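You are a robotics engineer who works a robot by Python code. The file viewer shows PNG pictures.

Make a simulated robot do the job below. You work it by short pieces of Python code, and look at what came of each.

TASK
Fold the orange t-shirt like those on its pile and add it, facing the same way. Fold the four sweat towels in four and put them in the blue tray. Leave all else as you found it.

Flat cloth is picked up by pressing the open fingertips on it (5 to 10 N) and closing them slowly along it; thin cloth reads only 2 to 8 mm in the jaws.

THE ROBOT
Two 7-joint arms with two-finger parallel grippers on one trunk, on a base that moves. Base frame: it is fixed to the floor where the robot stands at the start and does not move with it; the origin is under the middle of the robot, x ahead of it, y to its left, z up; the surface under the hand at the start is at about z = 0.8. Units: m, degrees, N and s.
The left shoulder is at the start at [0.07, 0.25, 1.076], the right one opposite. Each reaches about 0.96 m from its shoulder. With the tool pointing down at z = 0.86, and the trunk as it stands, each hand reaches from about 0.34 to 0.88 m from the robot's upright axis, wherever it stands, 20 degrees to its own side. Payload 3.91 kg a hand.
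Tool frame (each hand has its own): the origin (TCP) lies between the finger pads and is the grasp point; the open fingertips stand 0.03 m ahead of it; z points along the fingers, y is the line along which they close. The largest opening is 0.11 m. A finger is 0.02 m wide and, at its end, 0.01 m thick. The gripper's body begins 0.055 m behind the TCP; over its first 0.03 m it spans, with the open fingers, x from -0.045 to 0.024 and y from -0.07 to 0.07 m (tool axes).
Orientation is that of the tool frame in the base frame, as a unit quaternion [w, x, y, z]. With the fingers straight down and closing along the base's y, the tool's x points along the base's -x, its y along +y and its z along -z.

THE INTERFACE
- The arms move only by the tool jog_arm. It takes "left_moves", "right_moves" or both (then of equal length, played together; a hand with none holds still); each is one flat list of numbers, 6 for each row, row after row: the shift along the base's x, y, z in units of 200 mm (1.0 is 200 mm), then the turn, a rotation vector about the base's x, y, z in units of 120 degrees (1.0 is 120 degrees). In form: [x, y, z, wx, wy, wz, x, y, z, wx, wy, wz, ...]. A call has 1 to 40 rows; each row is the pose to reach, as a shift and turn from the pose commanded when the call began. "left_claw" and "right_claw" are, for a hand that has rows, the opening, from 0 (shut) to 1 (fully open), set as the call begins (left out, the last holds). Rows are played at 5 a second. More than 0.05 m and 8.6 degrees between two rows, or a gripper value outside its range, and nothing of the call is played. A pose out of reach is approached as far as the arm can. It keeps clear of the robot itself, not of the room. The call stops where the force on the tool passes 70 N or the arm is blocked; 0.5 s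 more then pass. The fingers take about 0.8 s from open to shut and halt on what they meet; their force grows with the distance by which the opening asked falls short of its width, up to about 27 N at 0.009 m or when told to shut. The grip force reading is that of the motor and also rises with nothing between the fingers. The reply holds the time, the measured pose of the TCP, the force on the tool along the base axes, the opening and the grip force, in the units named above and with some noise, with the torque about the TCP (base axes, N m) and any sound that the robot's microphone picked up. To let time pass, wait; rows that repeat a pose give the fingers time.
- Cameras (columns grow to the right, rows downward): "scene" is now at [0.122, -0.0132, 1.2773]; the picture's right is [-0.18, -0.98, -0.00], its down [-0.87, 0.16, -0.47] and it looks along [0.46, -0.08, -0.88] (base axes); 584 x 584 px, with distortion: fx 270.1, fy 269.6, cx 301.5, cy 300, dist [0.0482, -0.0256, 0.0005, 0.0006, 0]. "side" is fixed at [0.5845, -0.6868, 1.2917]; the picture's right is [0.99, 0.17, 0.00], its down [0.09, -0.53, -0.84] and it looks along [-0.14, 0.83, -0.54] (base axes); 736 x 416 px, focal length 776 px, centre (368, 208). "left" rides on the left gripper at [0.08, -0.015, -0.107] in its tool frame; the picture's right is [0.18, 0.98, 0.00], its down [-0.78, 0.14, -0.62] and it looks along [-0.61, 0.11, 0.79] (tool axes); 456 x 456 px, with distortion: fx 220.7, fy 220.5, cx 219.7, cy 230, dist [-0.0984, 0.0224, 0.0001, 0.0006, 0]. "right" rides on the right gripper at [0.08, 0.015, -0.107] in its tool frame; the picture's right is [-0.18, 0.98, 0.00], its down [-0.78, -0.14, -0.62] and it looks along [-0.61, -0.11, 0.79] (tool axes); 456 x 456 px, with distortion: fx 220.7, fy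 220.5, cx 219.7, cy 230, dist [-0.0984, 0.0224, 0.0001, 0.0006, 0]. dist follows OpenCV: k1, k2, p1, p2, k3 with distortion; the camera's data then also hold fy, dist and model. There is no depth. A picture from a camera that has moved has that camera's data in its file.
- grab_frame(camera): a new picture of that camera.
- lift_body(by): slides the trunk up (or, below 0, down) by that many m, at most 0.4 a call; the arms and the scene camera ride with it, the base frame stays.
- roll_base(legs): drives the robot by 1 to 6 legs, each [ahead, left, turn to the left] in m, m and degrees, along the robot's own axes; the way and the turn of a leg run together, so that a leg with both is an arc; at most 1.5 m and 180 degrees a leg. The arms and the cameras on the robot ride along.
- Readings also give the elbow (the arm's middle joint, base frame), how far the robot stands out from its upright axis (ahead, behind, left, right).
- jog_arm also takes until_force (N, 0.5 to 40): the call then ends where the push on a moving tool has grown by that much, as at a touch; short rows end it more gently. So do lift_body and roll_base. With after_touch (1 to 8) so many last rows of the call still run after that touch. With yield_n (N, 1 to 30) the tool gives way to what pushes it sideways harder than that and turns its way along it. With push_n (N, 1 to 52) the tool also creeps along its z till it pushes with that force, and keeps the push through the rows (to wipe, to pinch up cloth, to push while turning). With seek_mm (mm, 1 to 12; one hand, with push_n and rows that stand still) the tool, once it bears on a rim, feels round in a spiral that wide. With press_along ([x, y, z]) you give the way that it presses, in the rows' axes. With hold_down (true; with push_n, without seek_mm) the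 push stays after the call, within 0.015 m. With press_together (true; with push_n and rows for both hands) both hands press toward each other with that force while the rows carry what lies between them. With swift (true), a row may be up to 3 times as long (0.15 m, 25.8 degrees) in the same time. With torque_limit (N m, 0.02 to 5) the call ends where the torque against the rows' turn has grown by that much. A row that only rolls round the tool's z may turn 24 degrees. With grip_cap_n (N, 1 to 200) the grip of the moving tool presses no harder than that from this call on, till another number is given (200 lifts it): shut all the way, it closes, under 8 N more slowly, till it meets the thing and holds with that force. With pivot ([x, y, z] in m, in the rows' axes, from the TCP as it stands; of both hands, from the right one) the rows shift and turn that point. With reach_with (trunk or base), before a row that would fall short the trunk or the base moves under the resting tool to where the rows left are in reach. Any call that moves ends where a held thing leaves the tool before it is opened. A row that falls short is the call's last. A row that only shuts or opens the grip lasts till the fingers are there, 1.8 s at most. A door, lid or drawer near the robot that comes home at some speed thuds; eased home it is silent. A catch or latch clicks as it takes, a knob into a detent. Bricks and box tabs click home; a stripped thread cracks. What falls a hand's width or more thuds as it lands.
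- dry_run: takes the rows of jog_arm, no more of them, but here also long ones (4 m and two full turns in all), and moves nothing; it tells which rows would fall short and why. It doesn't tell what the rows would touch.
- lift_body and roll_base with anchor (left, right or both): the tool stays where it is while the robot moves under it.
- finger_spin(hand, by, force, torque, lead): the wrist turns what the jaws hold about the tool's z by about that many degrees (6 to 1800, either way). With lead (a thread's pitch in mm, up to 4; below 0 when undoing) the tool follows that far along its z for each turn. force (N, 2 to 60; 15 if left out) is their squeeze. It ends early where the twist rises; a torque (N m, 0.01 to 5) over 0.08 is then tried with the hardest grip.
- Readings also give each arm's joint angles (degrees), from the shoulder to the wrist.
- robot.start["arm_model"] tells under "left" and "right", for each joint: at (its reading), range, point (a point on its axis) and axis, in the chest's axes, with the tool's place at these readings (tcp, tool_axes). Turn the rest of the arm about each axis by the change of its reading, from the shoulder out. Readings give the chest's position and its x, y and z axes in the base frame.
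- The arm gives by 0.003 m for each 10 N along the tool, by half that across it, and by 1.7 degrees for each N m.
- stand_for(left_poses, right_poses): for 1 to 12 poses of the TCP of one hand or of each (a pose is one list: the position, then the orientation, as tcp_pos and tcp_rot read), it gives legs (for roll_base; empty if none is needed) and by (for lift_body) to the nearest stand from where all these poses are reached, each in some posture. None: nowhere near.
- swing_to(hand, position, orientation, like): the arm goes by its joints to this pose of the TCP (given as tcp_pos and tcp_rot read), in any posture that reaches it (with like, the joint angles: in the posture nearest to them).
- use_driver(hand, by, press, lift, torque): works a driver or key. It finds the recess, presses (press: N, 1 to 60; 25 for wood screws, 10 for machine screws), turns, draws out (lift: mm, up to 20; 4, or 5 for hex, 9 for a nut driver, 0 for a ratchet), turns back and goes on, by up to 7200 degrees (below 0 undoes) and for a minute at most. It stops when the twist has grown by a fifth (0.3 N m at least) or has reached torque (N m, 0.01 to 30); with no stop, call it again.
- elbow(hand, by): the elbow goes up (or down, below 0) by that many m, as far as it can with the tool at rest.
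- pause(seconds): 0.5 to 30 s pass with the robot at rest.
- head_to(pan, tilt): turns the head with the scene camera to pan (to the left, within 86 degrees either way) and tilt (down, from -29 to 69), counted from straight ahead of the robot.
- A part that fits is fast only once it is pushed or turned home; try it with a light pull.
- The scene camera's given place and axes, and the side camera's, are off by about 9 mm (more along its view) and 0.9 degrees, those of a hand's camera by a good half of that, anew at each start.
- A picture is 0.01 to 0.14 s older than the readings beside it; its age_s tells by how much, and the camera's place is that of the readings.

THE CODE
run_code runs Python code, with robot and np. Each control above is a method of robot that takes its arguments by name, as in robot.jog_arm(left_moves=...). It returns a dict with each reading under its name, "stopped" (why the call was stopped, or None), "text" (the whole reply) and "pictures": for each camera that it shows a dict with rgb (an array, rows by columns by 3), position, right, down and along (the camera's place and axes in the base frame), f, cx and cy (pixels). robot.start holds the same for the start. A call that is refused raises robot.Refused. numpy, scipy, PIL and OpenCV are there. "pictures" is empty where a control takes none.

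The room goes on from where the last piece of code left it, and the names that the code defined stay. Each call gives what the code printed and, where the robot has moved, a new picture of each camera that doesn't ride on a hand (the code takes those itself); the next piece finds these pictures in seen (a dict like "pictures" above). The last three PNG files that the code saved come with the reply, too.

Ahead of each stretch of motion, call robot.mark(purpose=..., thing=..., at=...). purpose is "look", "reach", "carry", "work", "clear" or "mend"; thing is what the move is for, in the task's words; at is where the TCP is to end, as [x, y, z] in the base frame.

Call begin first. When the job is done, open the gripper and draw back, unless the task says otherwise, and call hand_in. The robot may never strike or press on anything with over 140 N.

Request:
begin()

```text
The code runs in /workdir/runs/start0.
t: 0.0
left_tcp_pos: [0.6057, 0.0926, 0.9678]
left_tcp_rot: [0.001, -0.002, 1.0, 0.003]
left_ft_force: [0.0, 0.0, 0.0]
left_torque: [0.0, 0.0, 0.0]
left_grip_width: 0.11
left_finger_force: 0.1
left_joint angles: [95.6, 27.6, -85.6, 92.4, 95.0, -96.9, 65.5]
left_elbow: [0.4321, 0.4179, 1.1131]
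right_tcp_pos: [0.44, -0.327, 0.9441]
right_tcp_rot: [-0.004, -0.003, 1.0, 0.002]
right_ft_force: [0.0, 0.0, 0.0]
right_torque: [0.0, 0.0, 0.0]
right_grip_width: 0.11
right_finger_force: 0.1
right_joint angles: [91.1, 70.7, -80.9, 126.7, -83.3, 98.0, -123.9]
right_elbow: [0.221, -0.621, 1.0819]
trunk travel left (down, up): [-0.511, 0.429]
robot x, y, heading: [0.0001, -0.0006, -0.0]
stands out: [0.66, 0.29, 0.49, 0.7]
chest position: [0.0019, -0.0006, 1.0764]
chest axes: [[1.0, 0.0, -0.0018], [0.0, 1.0, 0.0005], [0.0018, -0.0005, 1.0]]
head pan, tilt: [-10.3, 61.7]
at 0 s; pictures: scene, side
```

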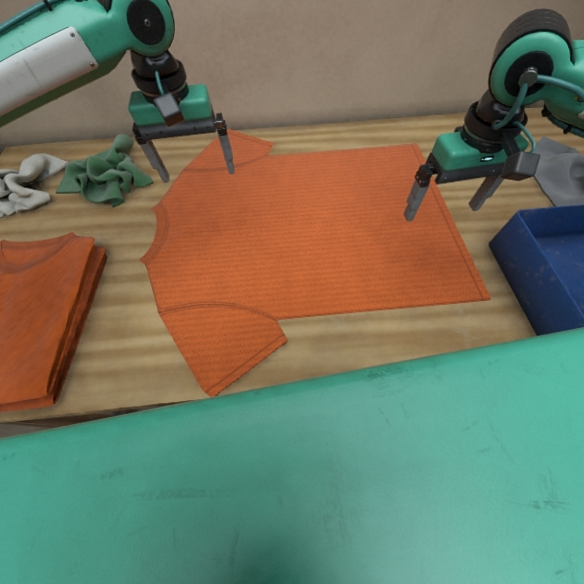

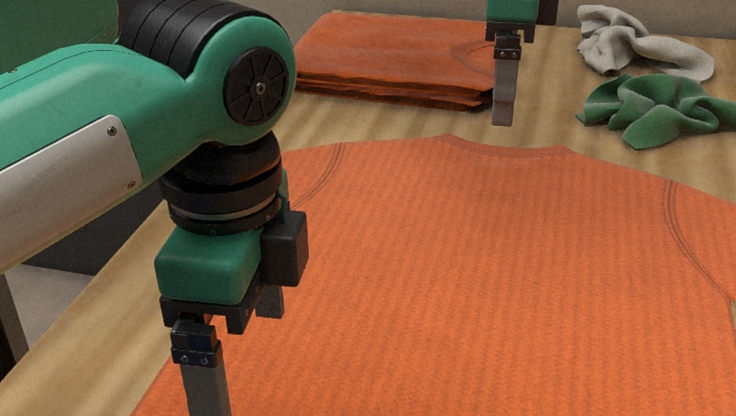

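```python
import numpy as np, cv2, json
from PIL import Image
print(robot.start.keys())
for k,v in robot.start.items():
    if k!='pictures': print(k, v if k!='text' else '')
P={}
for c in ['scene','side','left','right']:
    r=robot.grab_frame(c)
    print(r.keys())
    P[c]=r['pictures'][c]
    print({k:v for k,v in P[c].items() if k!='rgb'})
def save(p,name,s=2):
    im=p['rgb'] if isinstance(p,dict) else p
    Image.fromarray(cv2.resize(np.asarray(im),None,fx=s,fy=s,interpolation=cv2.INTER_CUBIC)).save(name)
save(P['scene'],'scene.png');save(P['left'],'left.png');save(P['right'],'right.png')
```

```text
dict_keys(['stopped', 'text', 't', 'left_tcp_pos', 'left_tcp_rot', 'left_ft_force', 'left_torque', 'left_grip_width', 'left_finger_force', 'left_joint angles', 'left_elbow', 'right_tcp_pos', 'right_tcp_rot', 'right_ft_force', 'right_torque', 'right_grip_width', 'right_finger_force', 'right_joint angles', 'right_elbow', 'trunk travel left (down, up)', 'robot x, y, heading', 'stands out', 'chest position', 'chest axes', 'head pan, tilt', 'pictures', 'arm_model'])
stopped None
text 
t 0.0
left_tcp_pos [0.6057, 0.0926, 0.9678]
left_tcp_rot [0.001, -0.002, 1.0, 0.003]
left_ft_force [0.0, 0.0, 0.0]
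left_torque [0.0, 0.0, 0.0]
left_grip_width 0.11
left_finger_force 0.1
left_joint angles [95.6, 27.6, -85.6, 92.4, 95.0, -96.9, 65.5]
left_elbow [0.4321, 0.4179, 1.1131]
right_tcp_pos [0.44, -0.327, 0.9441]
right_tcp_rot [-0.004, -0.003, 1.0, 0.002]
right_ft_force [0.0, 0.0, 0.0]
right_torque [0.0, 0.0, 0.0]
right_grip_width 0.11
right_finger_force 0.1
right_joint angles [91.1, 70.7, -80.9, 126.7, -83.3, 98.0, -123.9]
right_elbow [0.221, -0.621, 1.0819]
trunk travel left (down, up) [-0.511, 0.429]
robot x, y, heading [0.0001, -0.0006, -0.0]
stands out [0.66, 0.29, 0.49, 0.7]
chest position [0.0019, -0.0006, 1.0764]
chest axes [[1.0, 0.0, -0.0018], [0.0, 1.0, 0.0005], [0.0018, -0.0005, 1.0]]
head pan, tilt [-10.3, 61.7]
arm_model {'left': {'at': [95.64, 27.6, -85.64, 92.41, 95.03, -96.9, 65.46], 'range': [[-66.0, 170.0], [-23.0, 147.0], [-147.0, 147.0], [2.0, 144.0], [-164.0, 164.0], [-115.0, 115.0], [-172.0, 172.0]], 'point': [[0.068, 0.1749, -0.0006], [0.068, 0.2505, -0.0007], [0.1738, 0.3061, 0.0099], [0.4298, 0.4182, 0.0372], [0.4969, 0.3199, 0.0531], [0.6012, 0.0928, 0.0829], [0.6014, 0.0931, 0.0279]], 'axis': [[0.0, -1.0, 0.0005], [-0.1001, 0.0005, 0.995], [-0.8818, -0.4633, -0.0885], [0.1349, -0.0678, -0.9885], [-0.4145, 0.9023, -0.1185], [-0.9083, -0.4182, -0.0066], [-0.0053, -0.0043, 1.0]], 'slides': [False, False, False, False, False, False, False], 'tcp': [0.6022, 0.0937, -0.1071], 'tool_axes': [[-1.0, -0.0031, -0.0053], [-0.0031, 1.0, 0.0043], [0.0053, 0.0043, -1.0]]}, 'right': {'at': [91.07, 70.74, -80.93, 126.69, -83.25, 97.96, -123.92], 'range': [[-66.0, 170.0], [-23.0, 147.0], [-147.0, 147.0], [2.0, 144.0], [-164.0, 164.0], [-115.0, 115.0], [-172.0, 172.0]], 'point': [[0.068, -0.1739, -0.0005], [0.068, -0.2495, -0.0004], [0.1076, -0.3628, 0.0004], [0.2185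, -0.6206, 0.006], [0.2998, -0.5341, 0.0245], [0.4376, -0.3265, 0.059], [0.4373, -0.3264, 0.004]], 'axis': [[0.0, -1.0, 0.0005], [0.0206, -0.0005, -0.9998], [0.3298, -0.944, 0.0072], [-0.1691, -0.0515, 0.9842], [0.5477, 0.8253, 0.1373], [-0.8336, 0.5524, 0.0051], [-0.0049, 0.0018, -1.0]], 'slides': [False, False, False, False, False, False, False], 'tcp': [0.4366, -0.3261, -0.131], 'tool_axes': [[-1.0, -0.0067, 0.0049], [-0.0067, 1.0, 0.0019], [-0.0049, 0.0018, -1.0]]}}
Traceback (most recent call last):
  File "code1", line 9, in <module>
    r=robot.grab_frame(c)
TypeError: Robot.__getattr__.<locals>.call() takes 0 positional arguments but 1 was given
at 0 s; pictures: none, as the robot has not moved
```

```python
P={}
for c in ['scene','side','left','right']:
    r=robot.grab_frame(camera=c)
    print(r.keys())
    P[c]=r['pictures'][c]
    print({k:v for k,v in P[c].items() if k!='rgb'})
def save(p,name,s=2):
    im=p['rgb'] if isinstance(p,dict) else p
    Image.fromarray(cv2.resize(np.asarray(im),None,fx=s,fy=s,interpolation=cv2.INTER_CUBIC)).save(name)
save(P['scene'],'scene.png');save(P['left'],'left.png');save(P['right'],'right.png')
```

```text
dict_keys(['stopped', 'text', 'taken', 'pictures'])
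{'position': array([ 0.122 , -0.0132,  1.2773]), 'right': array([-1.78e-01, -9.84e-01, -1.00e-04]), 'down': array([-0.8674,  0.157 , -0.4722]), 'along': array([ 0.4647, -0.0839, -0.8815]), 'f': 270.1, 'cx': 301.5, 'cy': 300.0, 'fy': 269.6, 'dist': array([ 0.0482, -0.0256,  0.0005,  0.0006,  0.    ]), 'model': 'radial', 'age_s': 0.106}
dict_keys(['stopped', 'text', 'taken', 'pictures'])
{'position': array([ 0.5845, -0.6868,  1.2917]), 'right': array([0.9859, 0.1672, 0.    ]), 'down': array([ 0.0897, -0.5288, -0.844 ]), 'along': array([-0.1411,  0.8321, -0.5363]), 'f': 776.3, 'cx': 368.0, 'cy': 208.0, 'age_s': 0.135}
dict_keys(['stopped', 'text', 'taken', 'pictures'])
{'position': array([0.5248, 0.077 , 1.0756]), 'right': array([-0.1802,  0.9836,  0.0049]), 'down': array([0.7738, 0.1388, 0.6181]), 'along': array([ 0.6073,  0.1152, -0.7861]), 'f': 220.7, 'cx': 219.7, 'cy': 230.0, 'fy': 220.5, 'dist': array([-0.0984,  0.0224,  0.0001,  0.0006,  0.    ]), 'model': 'radial', 'age_s': 0.11}
dict_keys(['stopped', 'text', 'taken', 'pictures'])
{'position': array([ 0.3609, -0.3143,  1.0518]), 'right': array([0.1728, 0.985 , 0.0017]), 'down': array([ 0.781 , -0.138 ,  0.6091]), 'along': array([ 0.6001, -0.1038, -0.7931]), 'f': 220.7, 'cx': 219.7, 'cy': 230.0, 'fy': 220.5, 'dist': array([-0.0984,  0.0224,  0.0001,  0.0006,  0.    ]), 'model': 'radial', 'age_s': 0.135}
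at 0 s; pictures: scene.png, left.png, right.png
```

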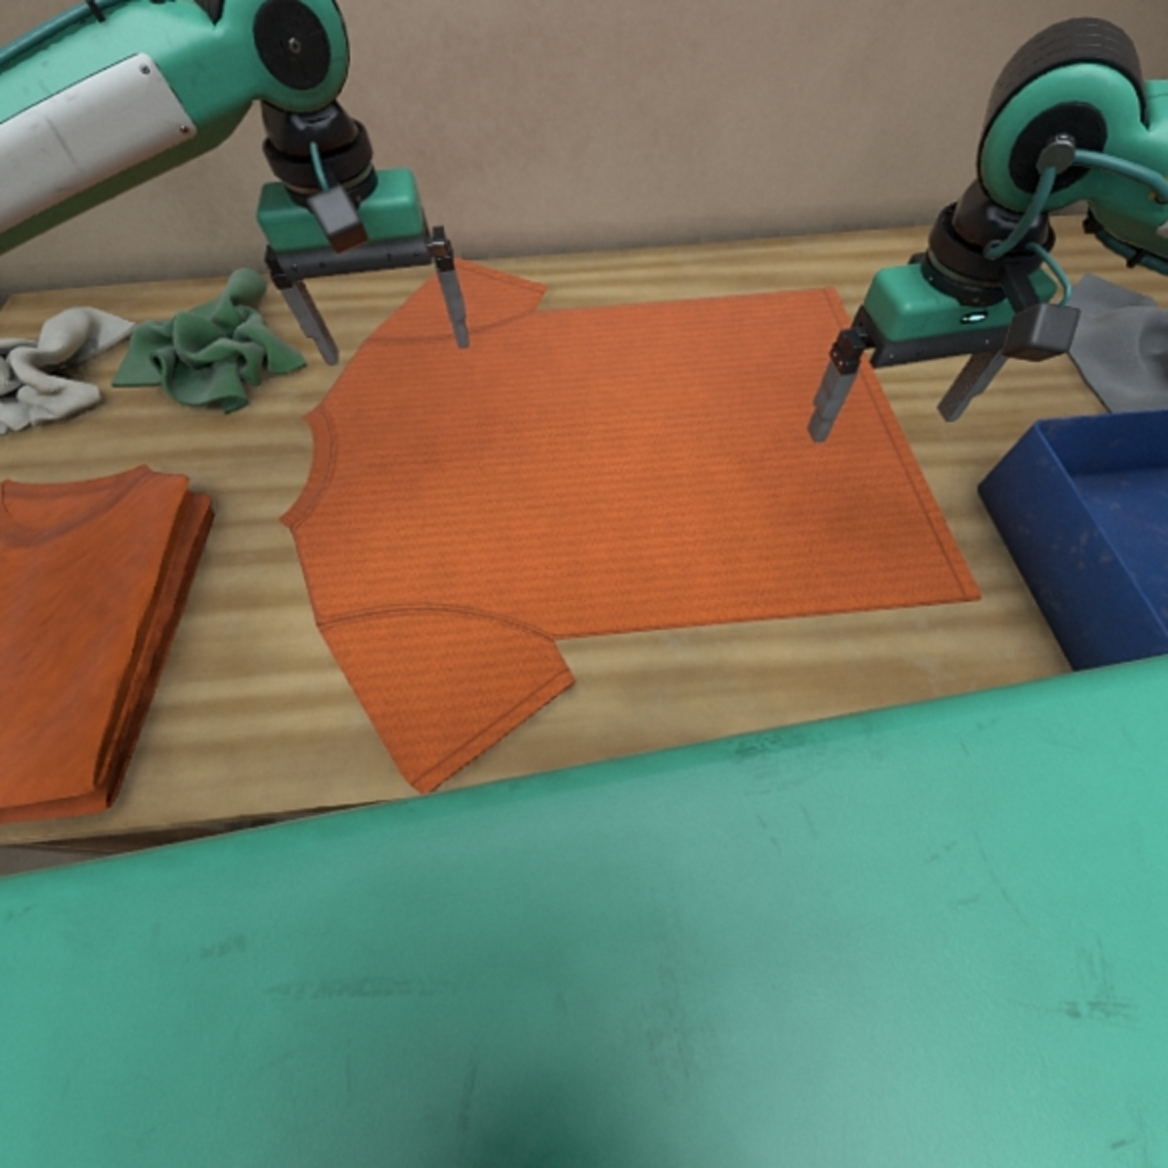

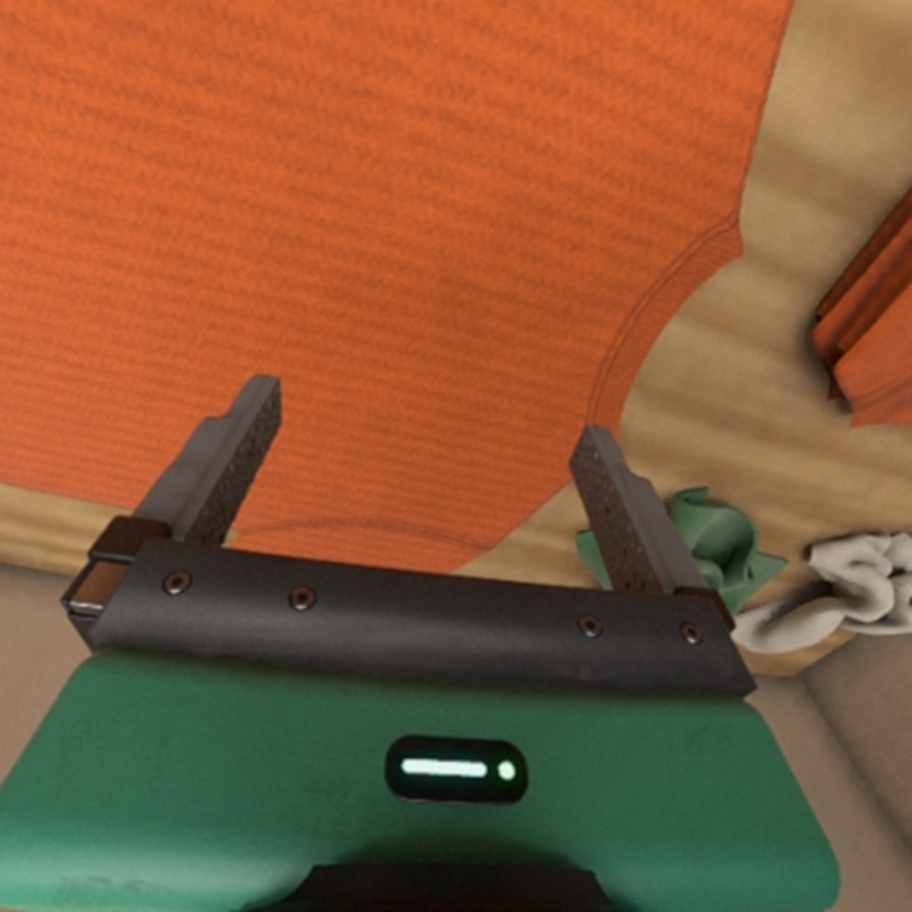

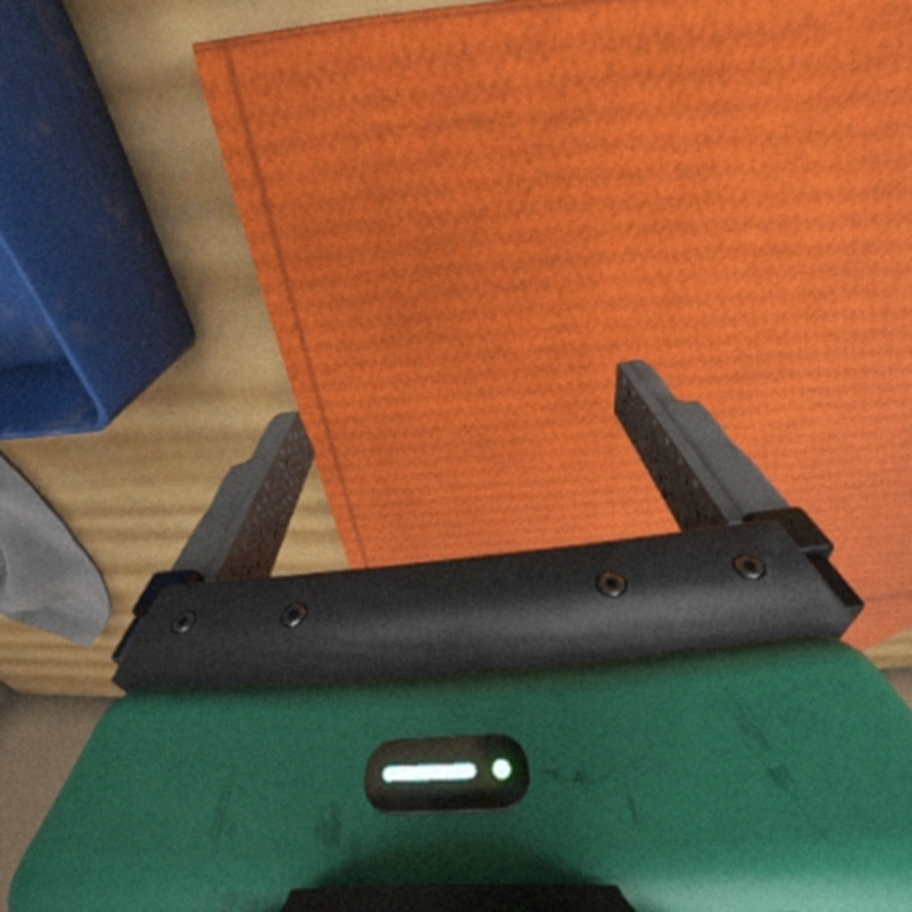

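```python
from scipy.spatial.transform import Rotation as Rot
def KD(p):
    K=np.array([[p['f'],0,p['cx']],[0,p.get('fy',p['f']),p['cy']],[0,0,1.]])
    D=np.array(p.get('dist',np.zeros(5)),float)
    return K,D
def RM(p): return np.array([p['right'],p['down'],p['along']],float)
def ray(p,uv):
    K,D=KD(p); n=cv2.undistortPointsIter(np.array(uv,float).reshape(-1,1,2),K,D,None,None,(3,50,1e-9)).reshape(-1,2)
    return np.c_[n,np.ones(len(n))]@RM(p)
def px2w(p,uv,z=0.8):
    d=ray(p,uv); o=np.array(p['position']); return o+d*((z-o[2])/d[:,2])[:,None]
def w2px(p,X):
    K,D=KD(p); X=np.array(X,float).reshape(-1,3); c=(X-np.array(p['position']))@RM(p).T
    x=c[:,0]/c[:,2]; y=c[:,1]/c[:,2]; r2=x*x+y*y
    f=1+D[0]*r2+D[1]*r2*r2+D[4]*r2**3
    xd=x*f+2*D[2]*x*y+D[3]*(r2+2*x*x); yd=y*f+D[2]*(r2+2*y*y)+2*D[3]*x*y
    uv=np.c_[K[0,0]*xd+K[0,2],K[1,1]*yd+K[1,2]]
    uv[(c[:,2]<=0.01)|(r2>3.2)]=-1e4
    return uv
def ortho(p,xr=(0.15,1.05),yr=(-1.0,0.9),z=0.8,res=0.0015,grid=0.1,name=None):
    xs=np.arange(xr[1],xr[0],-res); ys=np.arange(yr[1],yr[0],-res)
    Y,X=np.meshgrid(ys,xs); uv=w2px(p,np.c_[X.ravel(),Y.ravel(),np.full(X.size,z)])
    im=cv2.remap(np.ascontiguousarray(p['rgb']),uv[:,0].reshape(X.shape).astype('f4'),uv[:,1].reshape(X.shape).astype('f4'),cv2.INTER_CUBIC)
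    if grid:
        ov=im.copy()
        for x in np.arange(np.ceil(xr[0]/grid)*grid,xr[1],grid):
            r=int(round((xr[1]-x)/res)); cv2.line(ov,(0,r),(im.shape[1],r),(255,255,255),1)
        for y in np.arange(np.ceil(yr[0]/grid)*grid,yr[1],grid):
            c=int(round((yr[1]-y)/res)); cv2.line(ov,(c,0),(c,im.shape[0]),(255,255,255),1)
        im=cv2.addWeighted(im,0.7,ov,0.3,0)
        for x in np.arange(np.ceil(xr[0]/grid)*grid,xr[1],grid):
            r=int(round((xr[1]-x)/res)); cv2.putText(im,'%.2f'%x,(2,r-2),0,0.42,(255,255,0),1)
        for y in np.arange(np.ceil(yr[0]/grid)*grid,yr[1],grid):
            c=int(round((yr[1]-y)/res)); cv2.putText(im,'%.2f'%y,(c+2,12),0,0.42,(255,255,0),1)
    if name: Image.fromarray(im).save(name)
    return im
def G(c): return robot.grab_frame(camera=c)['pictures'][c]
robot.mark(purpose='look',thing='pile of orange t-shirts and the sweat towels',at=[0.6057,0.0926,0.9678])
r=robot.head_to(pan=42,tilt=48); PL=G('scene')
robot.mark(purpose='look',thing='blue tray and the sweat towels',at=[0.44,-0.327,0.9441])
r=robot.head_to(pan=-45,tilt=48); PR=G('scene')
print(r['text'])
save(PL,'a.png');save(PR,'b.png'); ortho(P['scene'],name='c.png')
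```

```text
t: 3.6
left_tcp_pos: [0.6057, 0.0923, 0.9679]
left_tcp_rot: [0.0, -0.002, 1.0, 0.003]
left_ft_force: [-0.1, -0.1, -0.1]
left_torque: [0.01, -0.01, 0.0]
left_grip_width: 0.11
left_finger_force: 0.1
left_joint angles: [95.7, 27.5, -85.6, 92.3, 95.1, -97.0, 65.5]
left_elbow: [0.4319, 0.4169, 1.113]
right_tcp_pos: [0.44, -0.3273, 0.9442]
right_tcp_rot: [-0.004, -0.003, 1.0, 0.002]
right_ft_force: [0.0, 0.0, -0.1]
right_torque: [0.0, 0.01, 0.0]
right_grip_width: 0.11
right_finger_force: 0.1
right_joint angles: [91.1, 70.8, -80.9, 126.6, -83.2, 98.0, -124.0]
right_elbow: [0.2201, -0.6211, 1.0818]
trunk travel left (down, up): [-0.511, 0.429]
robot x, y, heading: [0.0001, -0.0006, -0.0]
stands out: [0.66, 0.29, 0.49, 0.7]
chest position: [0.0019, -0.0006, 1.0764]
chest axes: [[1.0, 0.0, -0.0018], [0.0, 1.0, 0.0005], [0.0018, -0.0005, 1.0]]
head pan, tilt: [-44.9, 48.0]
at 4 s; pictures: scene, side, a.png, b.png, c.png
```

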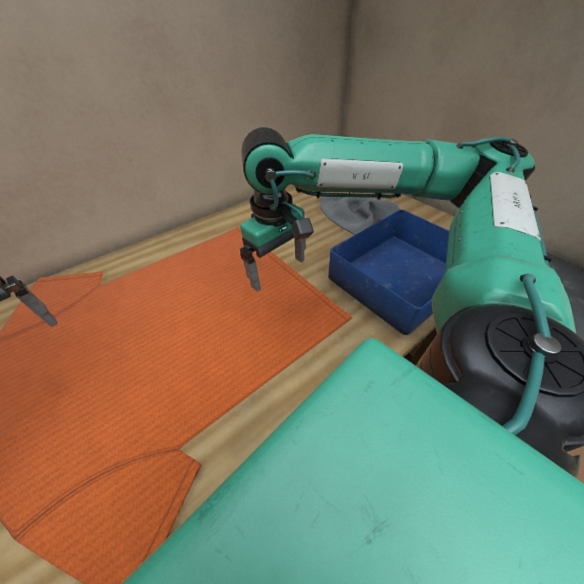

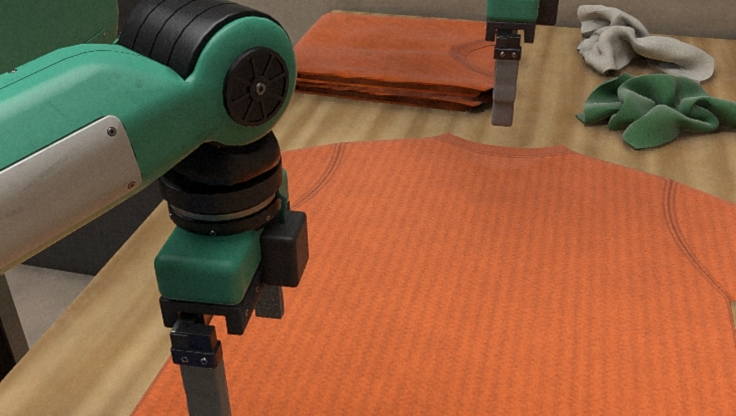

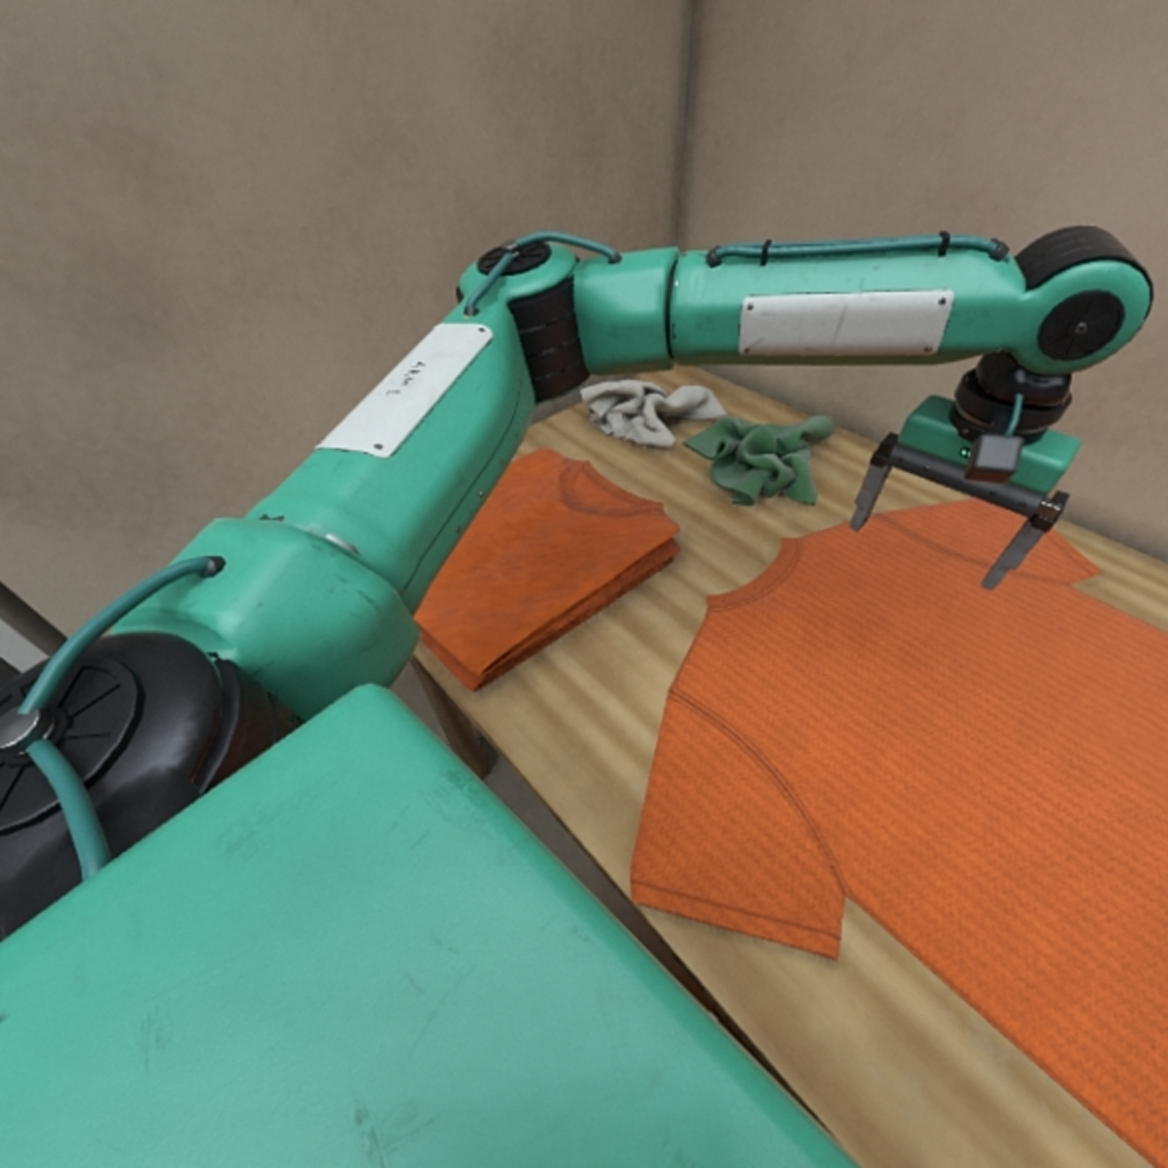

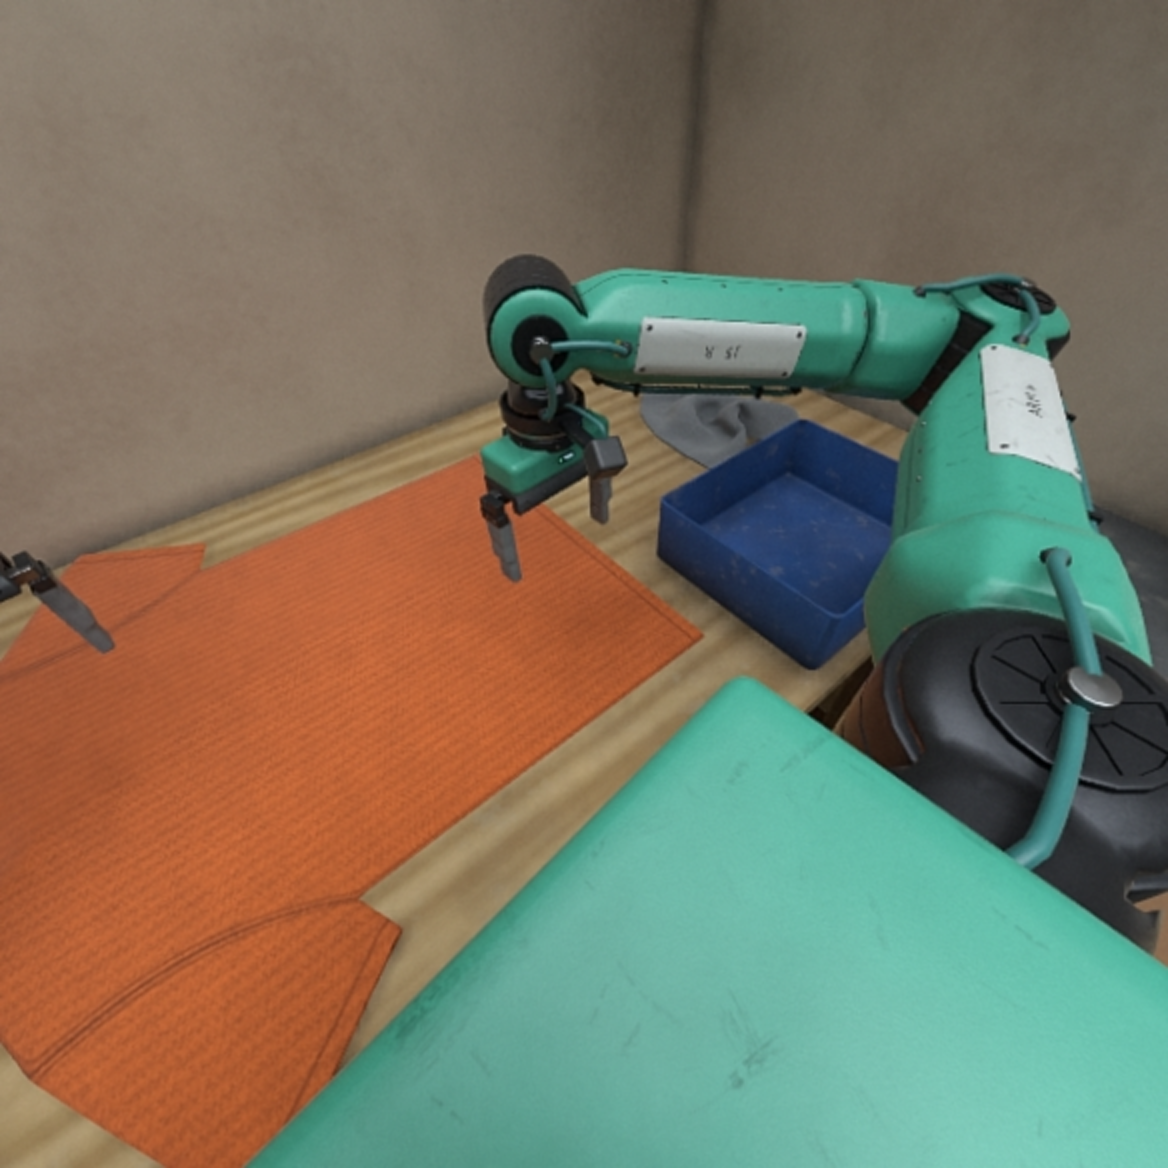

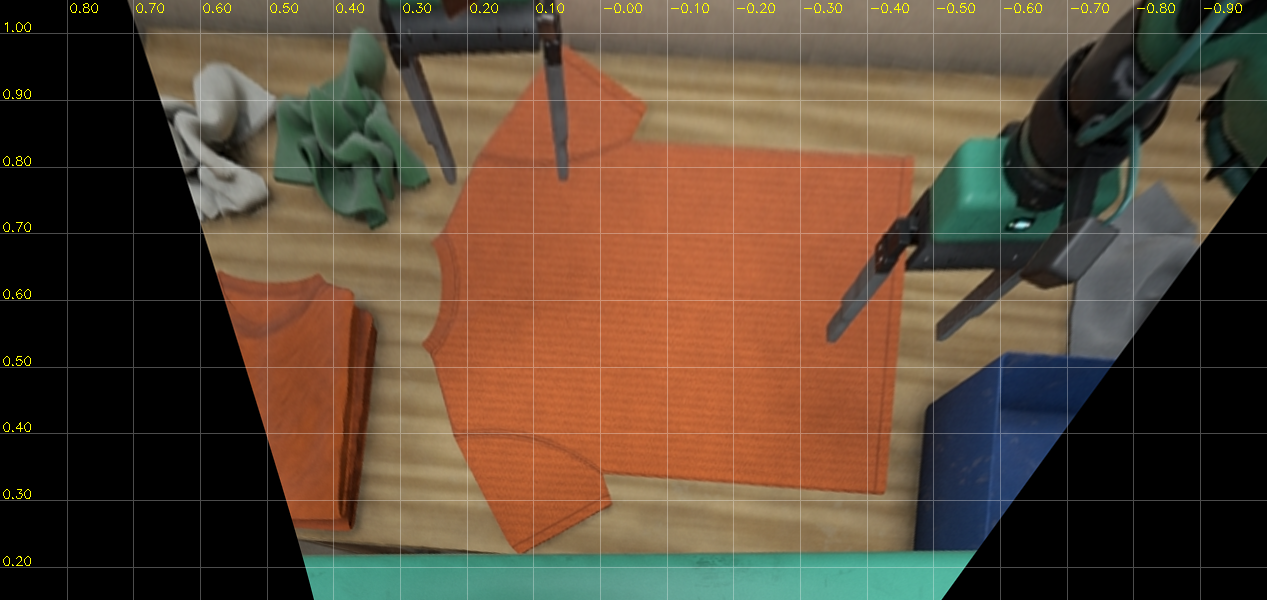

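```python
ortho(PL,xr=(0.1,1.15),yr=(-0.2,1.1),res=0.0012,name='a.png')
ortho(PR,xr=(0.0,1.15),yr=(-1.4,0.1),res=0.0013,name='b.png')
def crop(p,x0,y0,x1,y1,s,name=None):
    im=p['rgb'][y0:y1,x0:x1]; im=cv2.resize(im,None,fx=s,fy=s,interpolation=cv2.INTER_CUBIC)
    if name: Image.fromarray(im).save(name)
    return im
def Gavg(c,n=6):
    ps=[G(c) for i in range(n)]; p=dict(ps[-1]); p['rgb']=np.mean([q['rgb'].astype('f4') for q in ps],0).round().astype('u1'); return p
S0=Gavg('side')
crop(S0,280,0,736,160,3,'c.png')
```

```text
at 4 s; pictures: a.png, b.png, c.png
```

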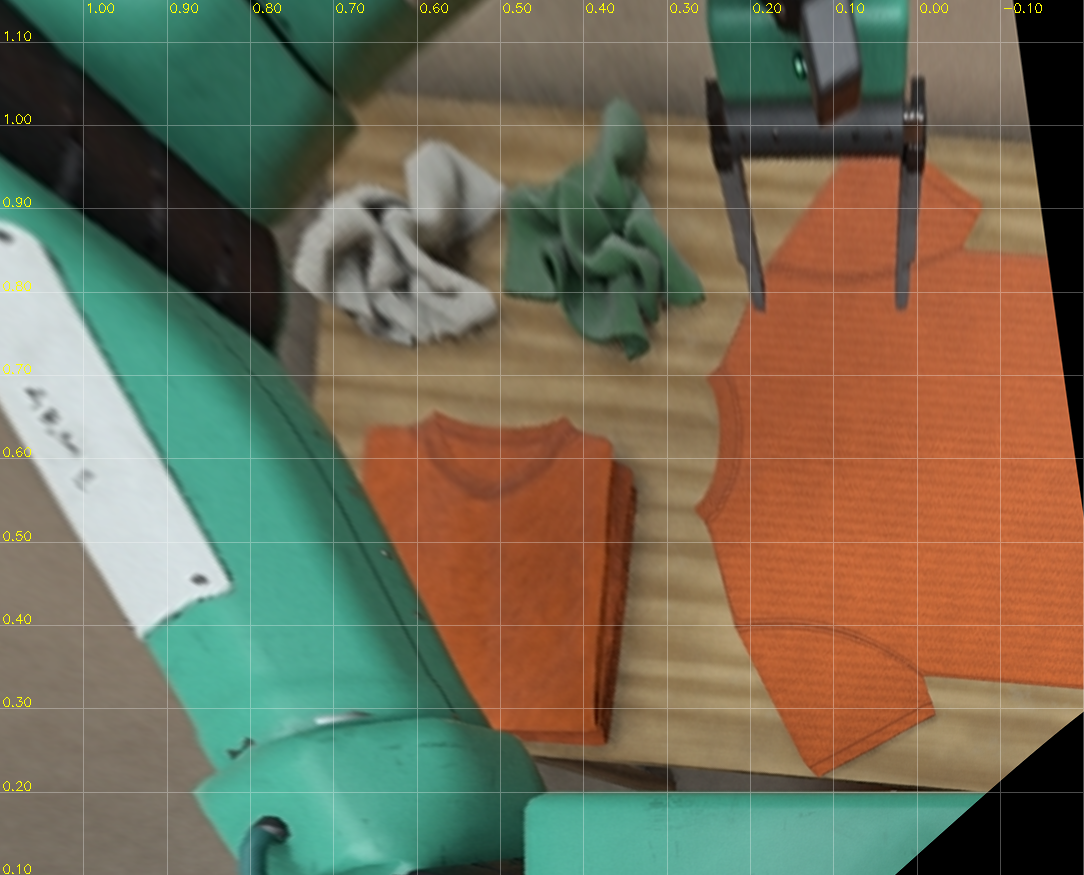

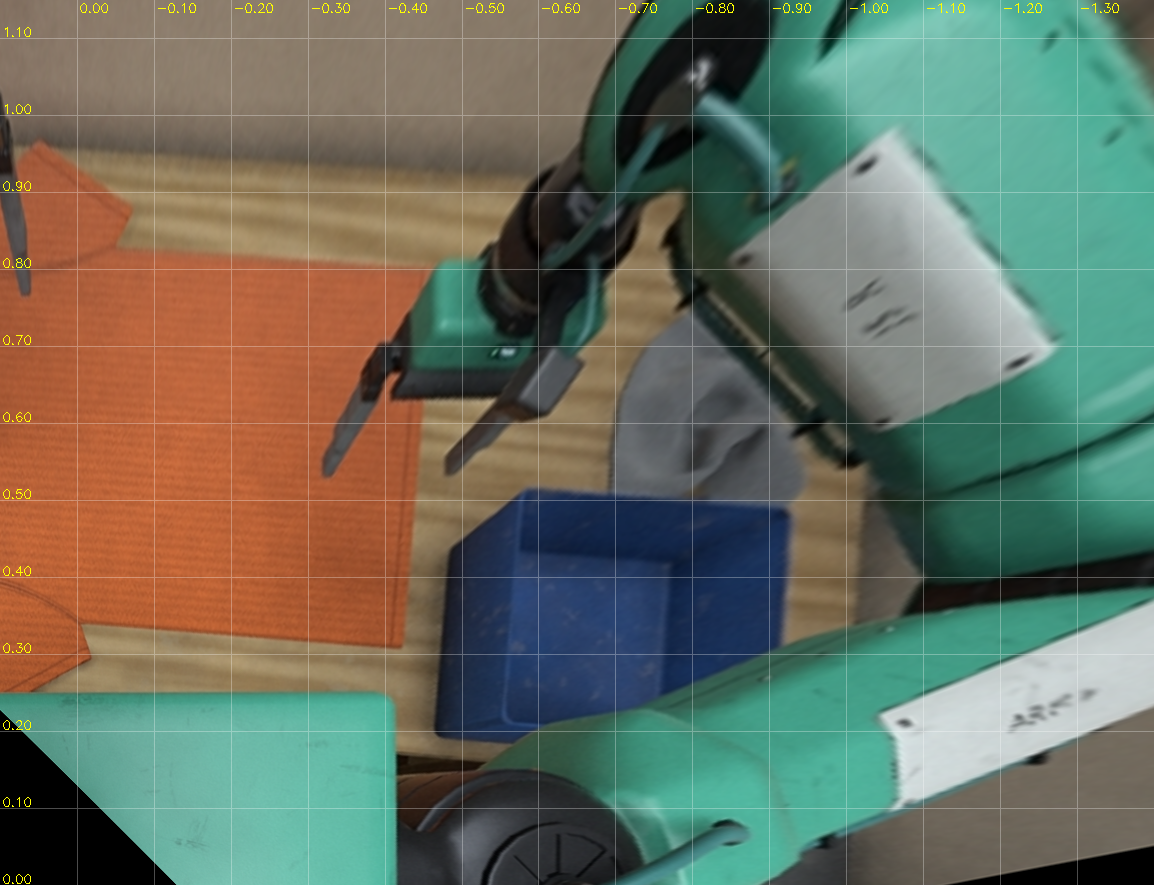

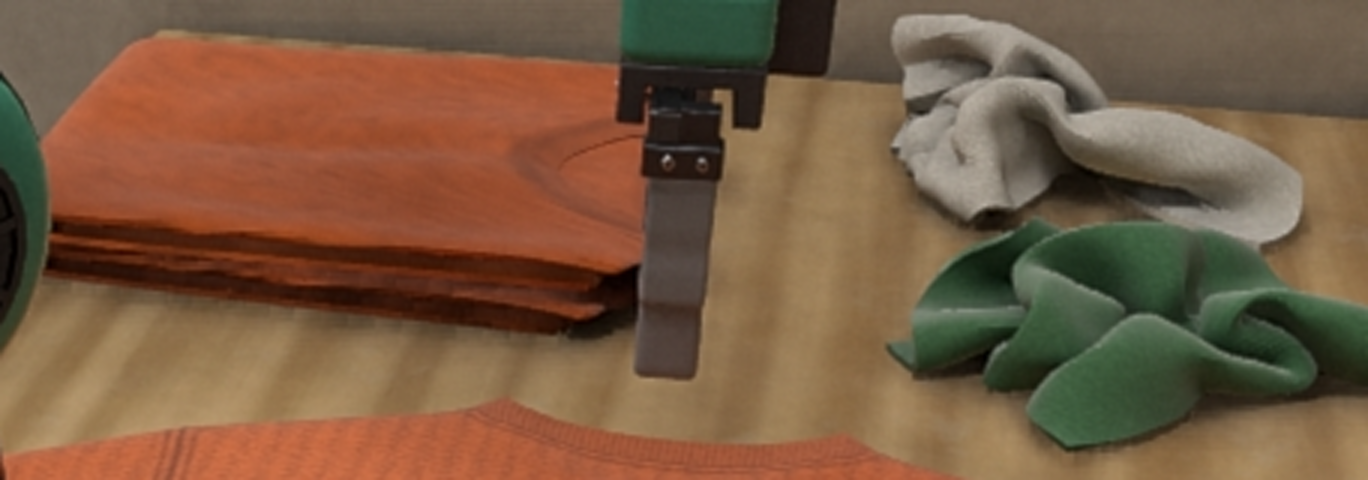

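```python
robot.mark(purpose='look',thing='fourth sweat towel',at=[0.44,-0.327,0.9441])
r=robot.head_to(pan=-85,tilt=30); PR2=Gavg('scene',3)
save(PR2,'a.png')
crop(PR,290,160,480,290,6,'b.png')
crop(PL,270,160,440,270,6,'c.png')
```

```text
at 5 s; pictures: scene, side, a.png, b.png, c.png
```

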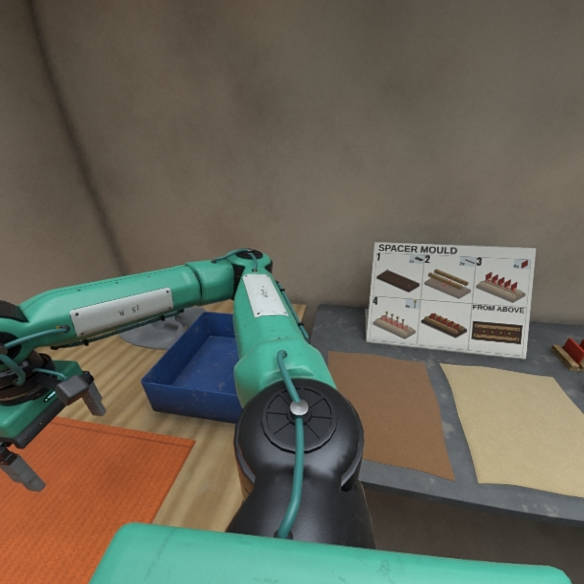

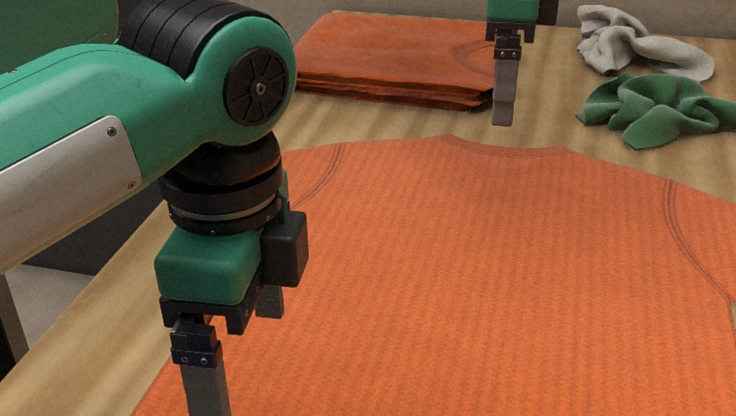

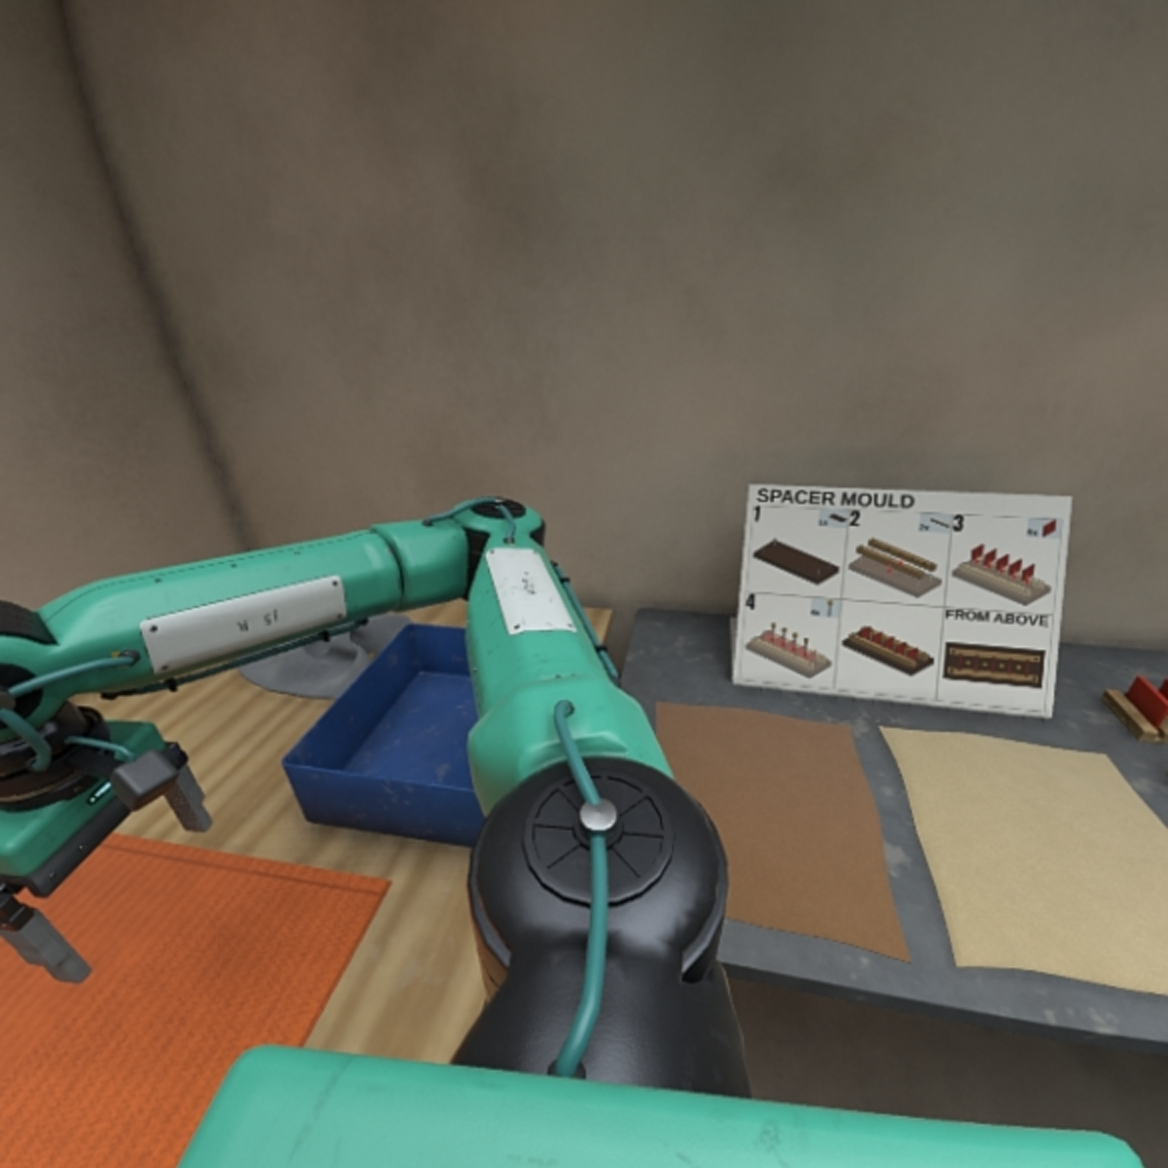

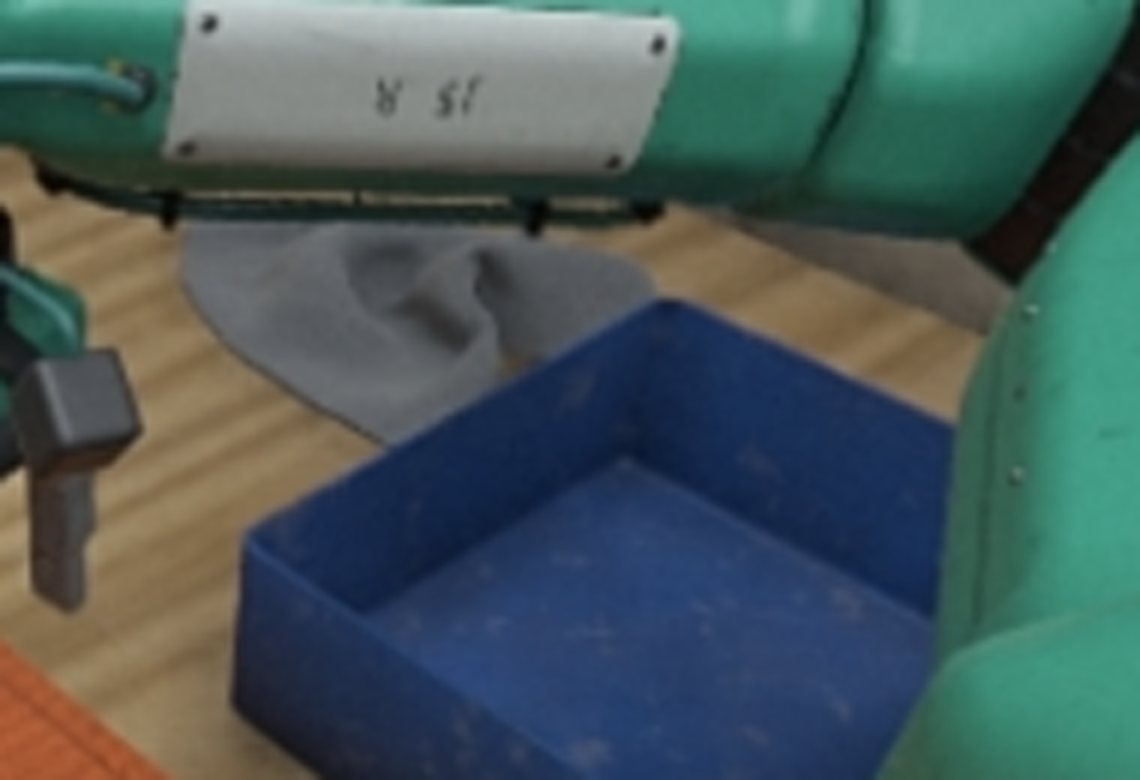

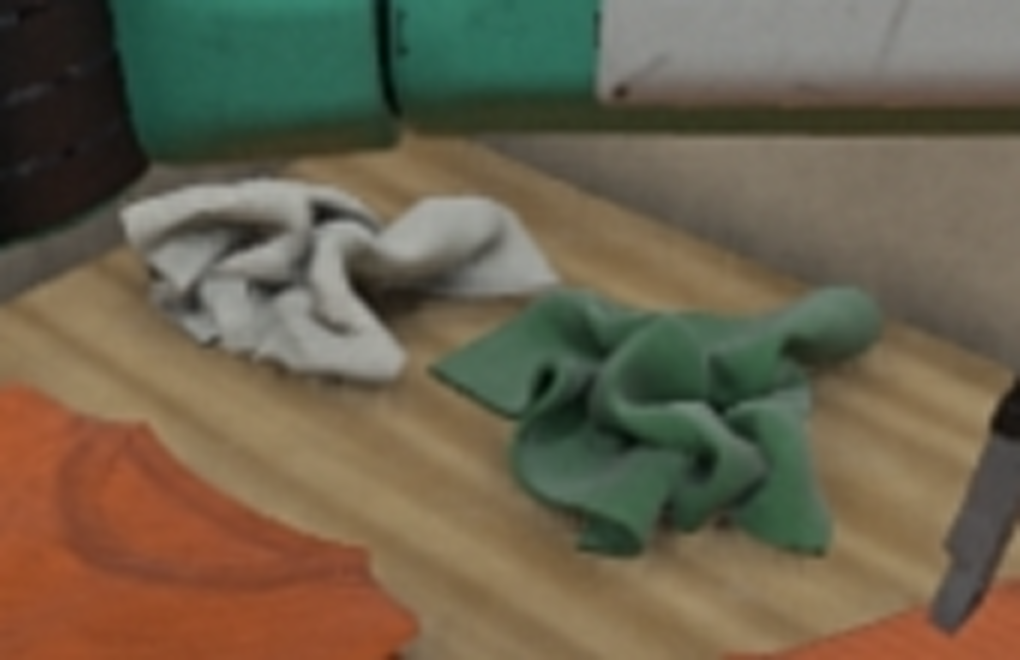

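```python
PR2=Gavg('scene',8)
ortho(PR2,xr=(-0.9,0.9),yr=(-1.3,0.0),res=0.0015,name='b.png')
crop(PR2,310,320,584,520,4,'c.png')
robot.mark(purpose='look',thing='sweat towels',at=[0.6057,0.0926,0.9678])
r=robot.head_to(pan=85,tilt=30); PL2=Gavg('scene',3)
save(PL2,'a.png')
```

```text
at 8 s; pictures: scene, side, b.png, c.png, a.png
```

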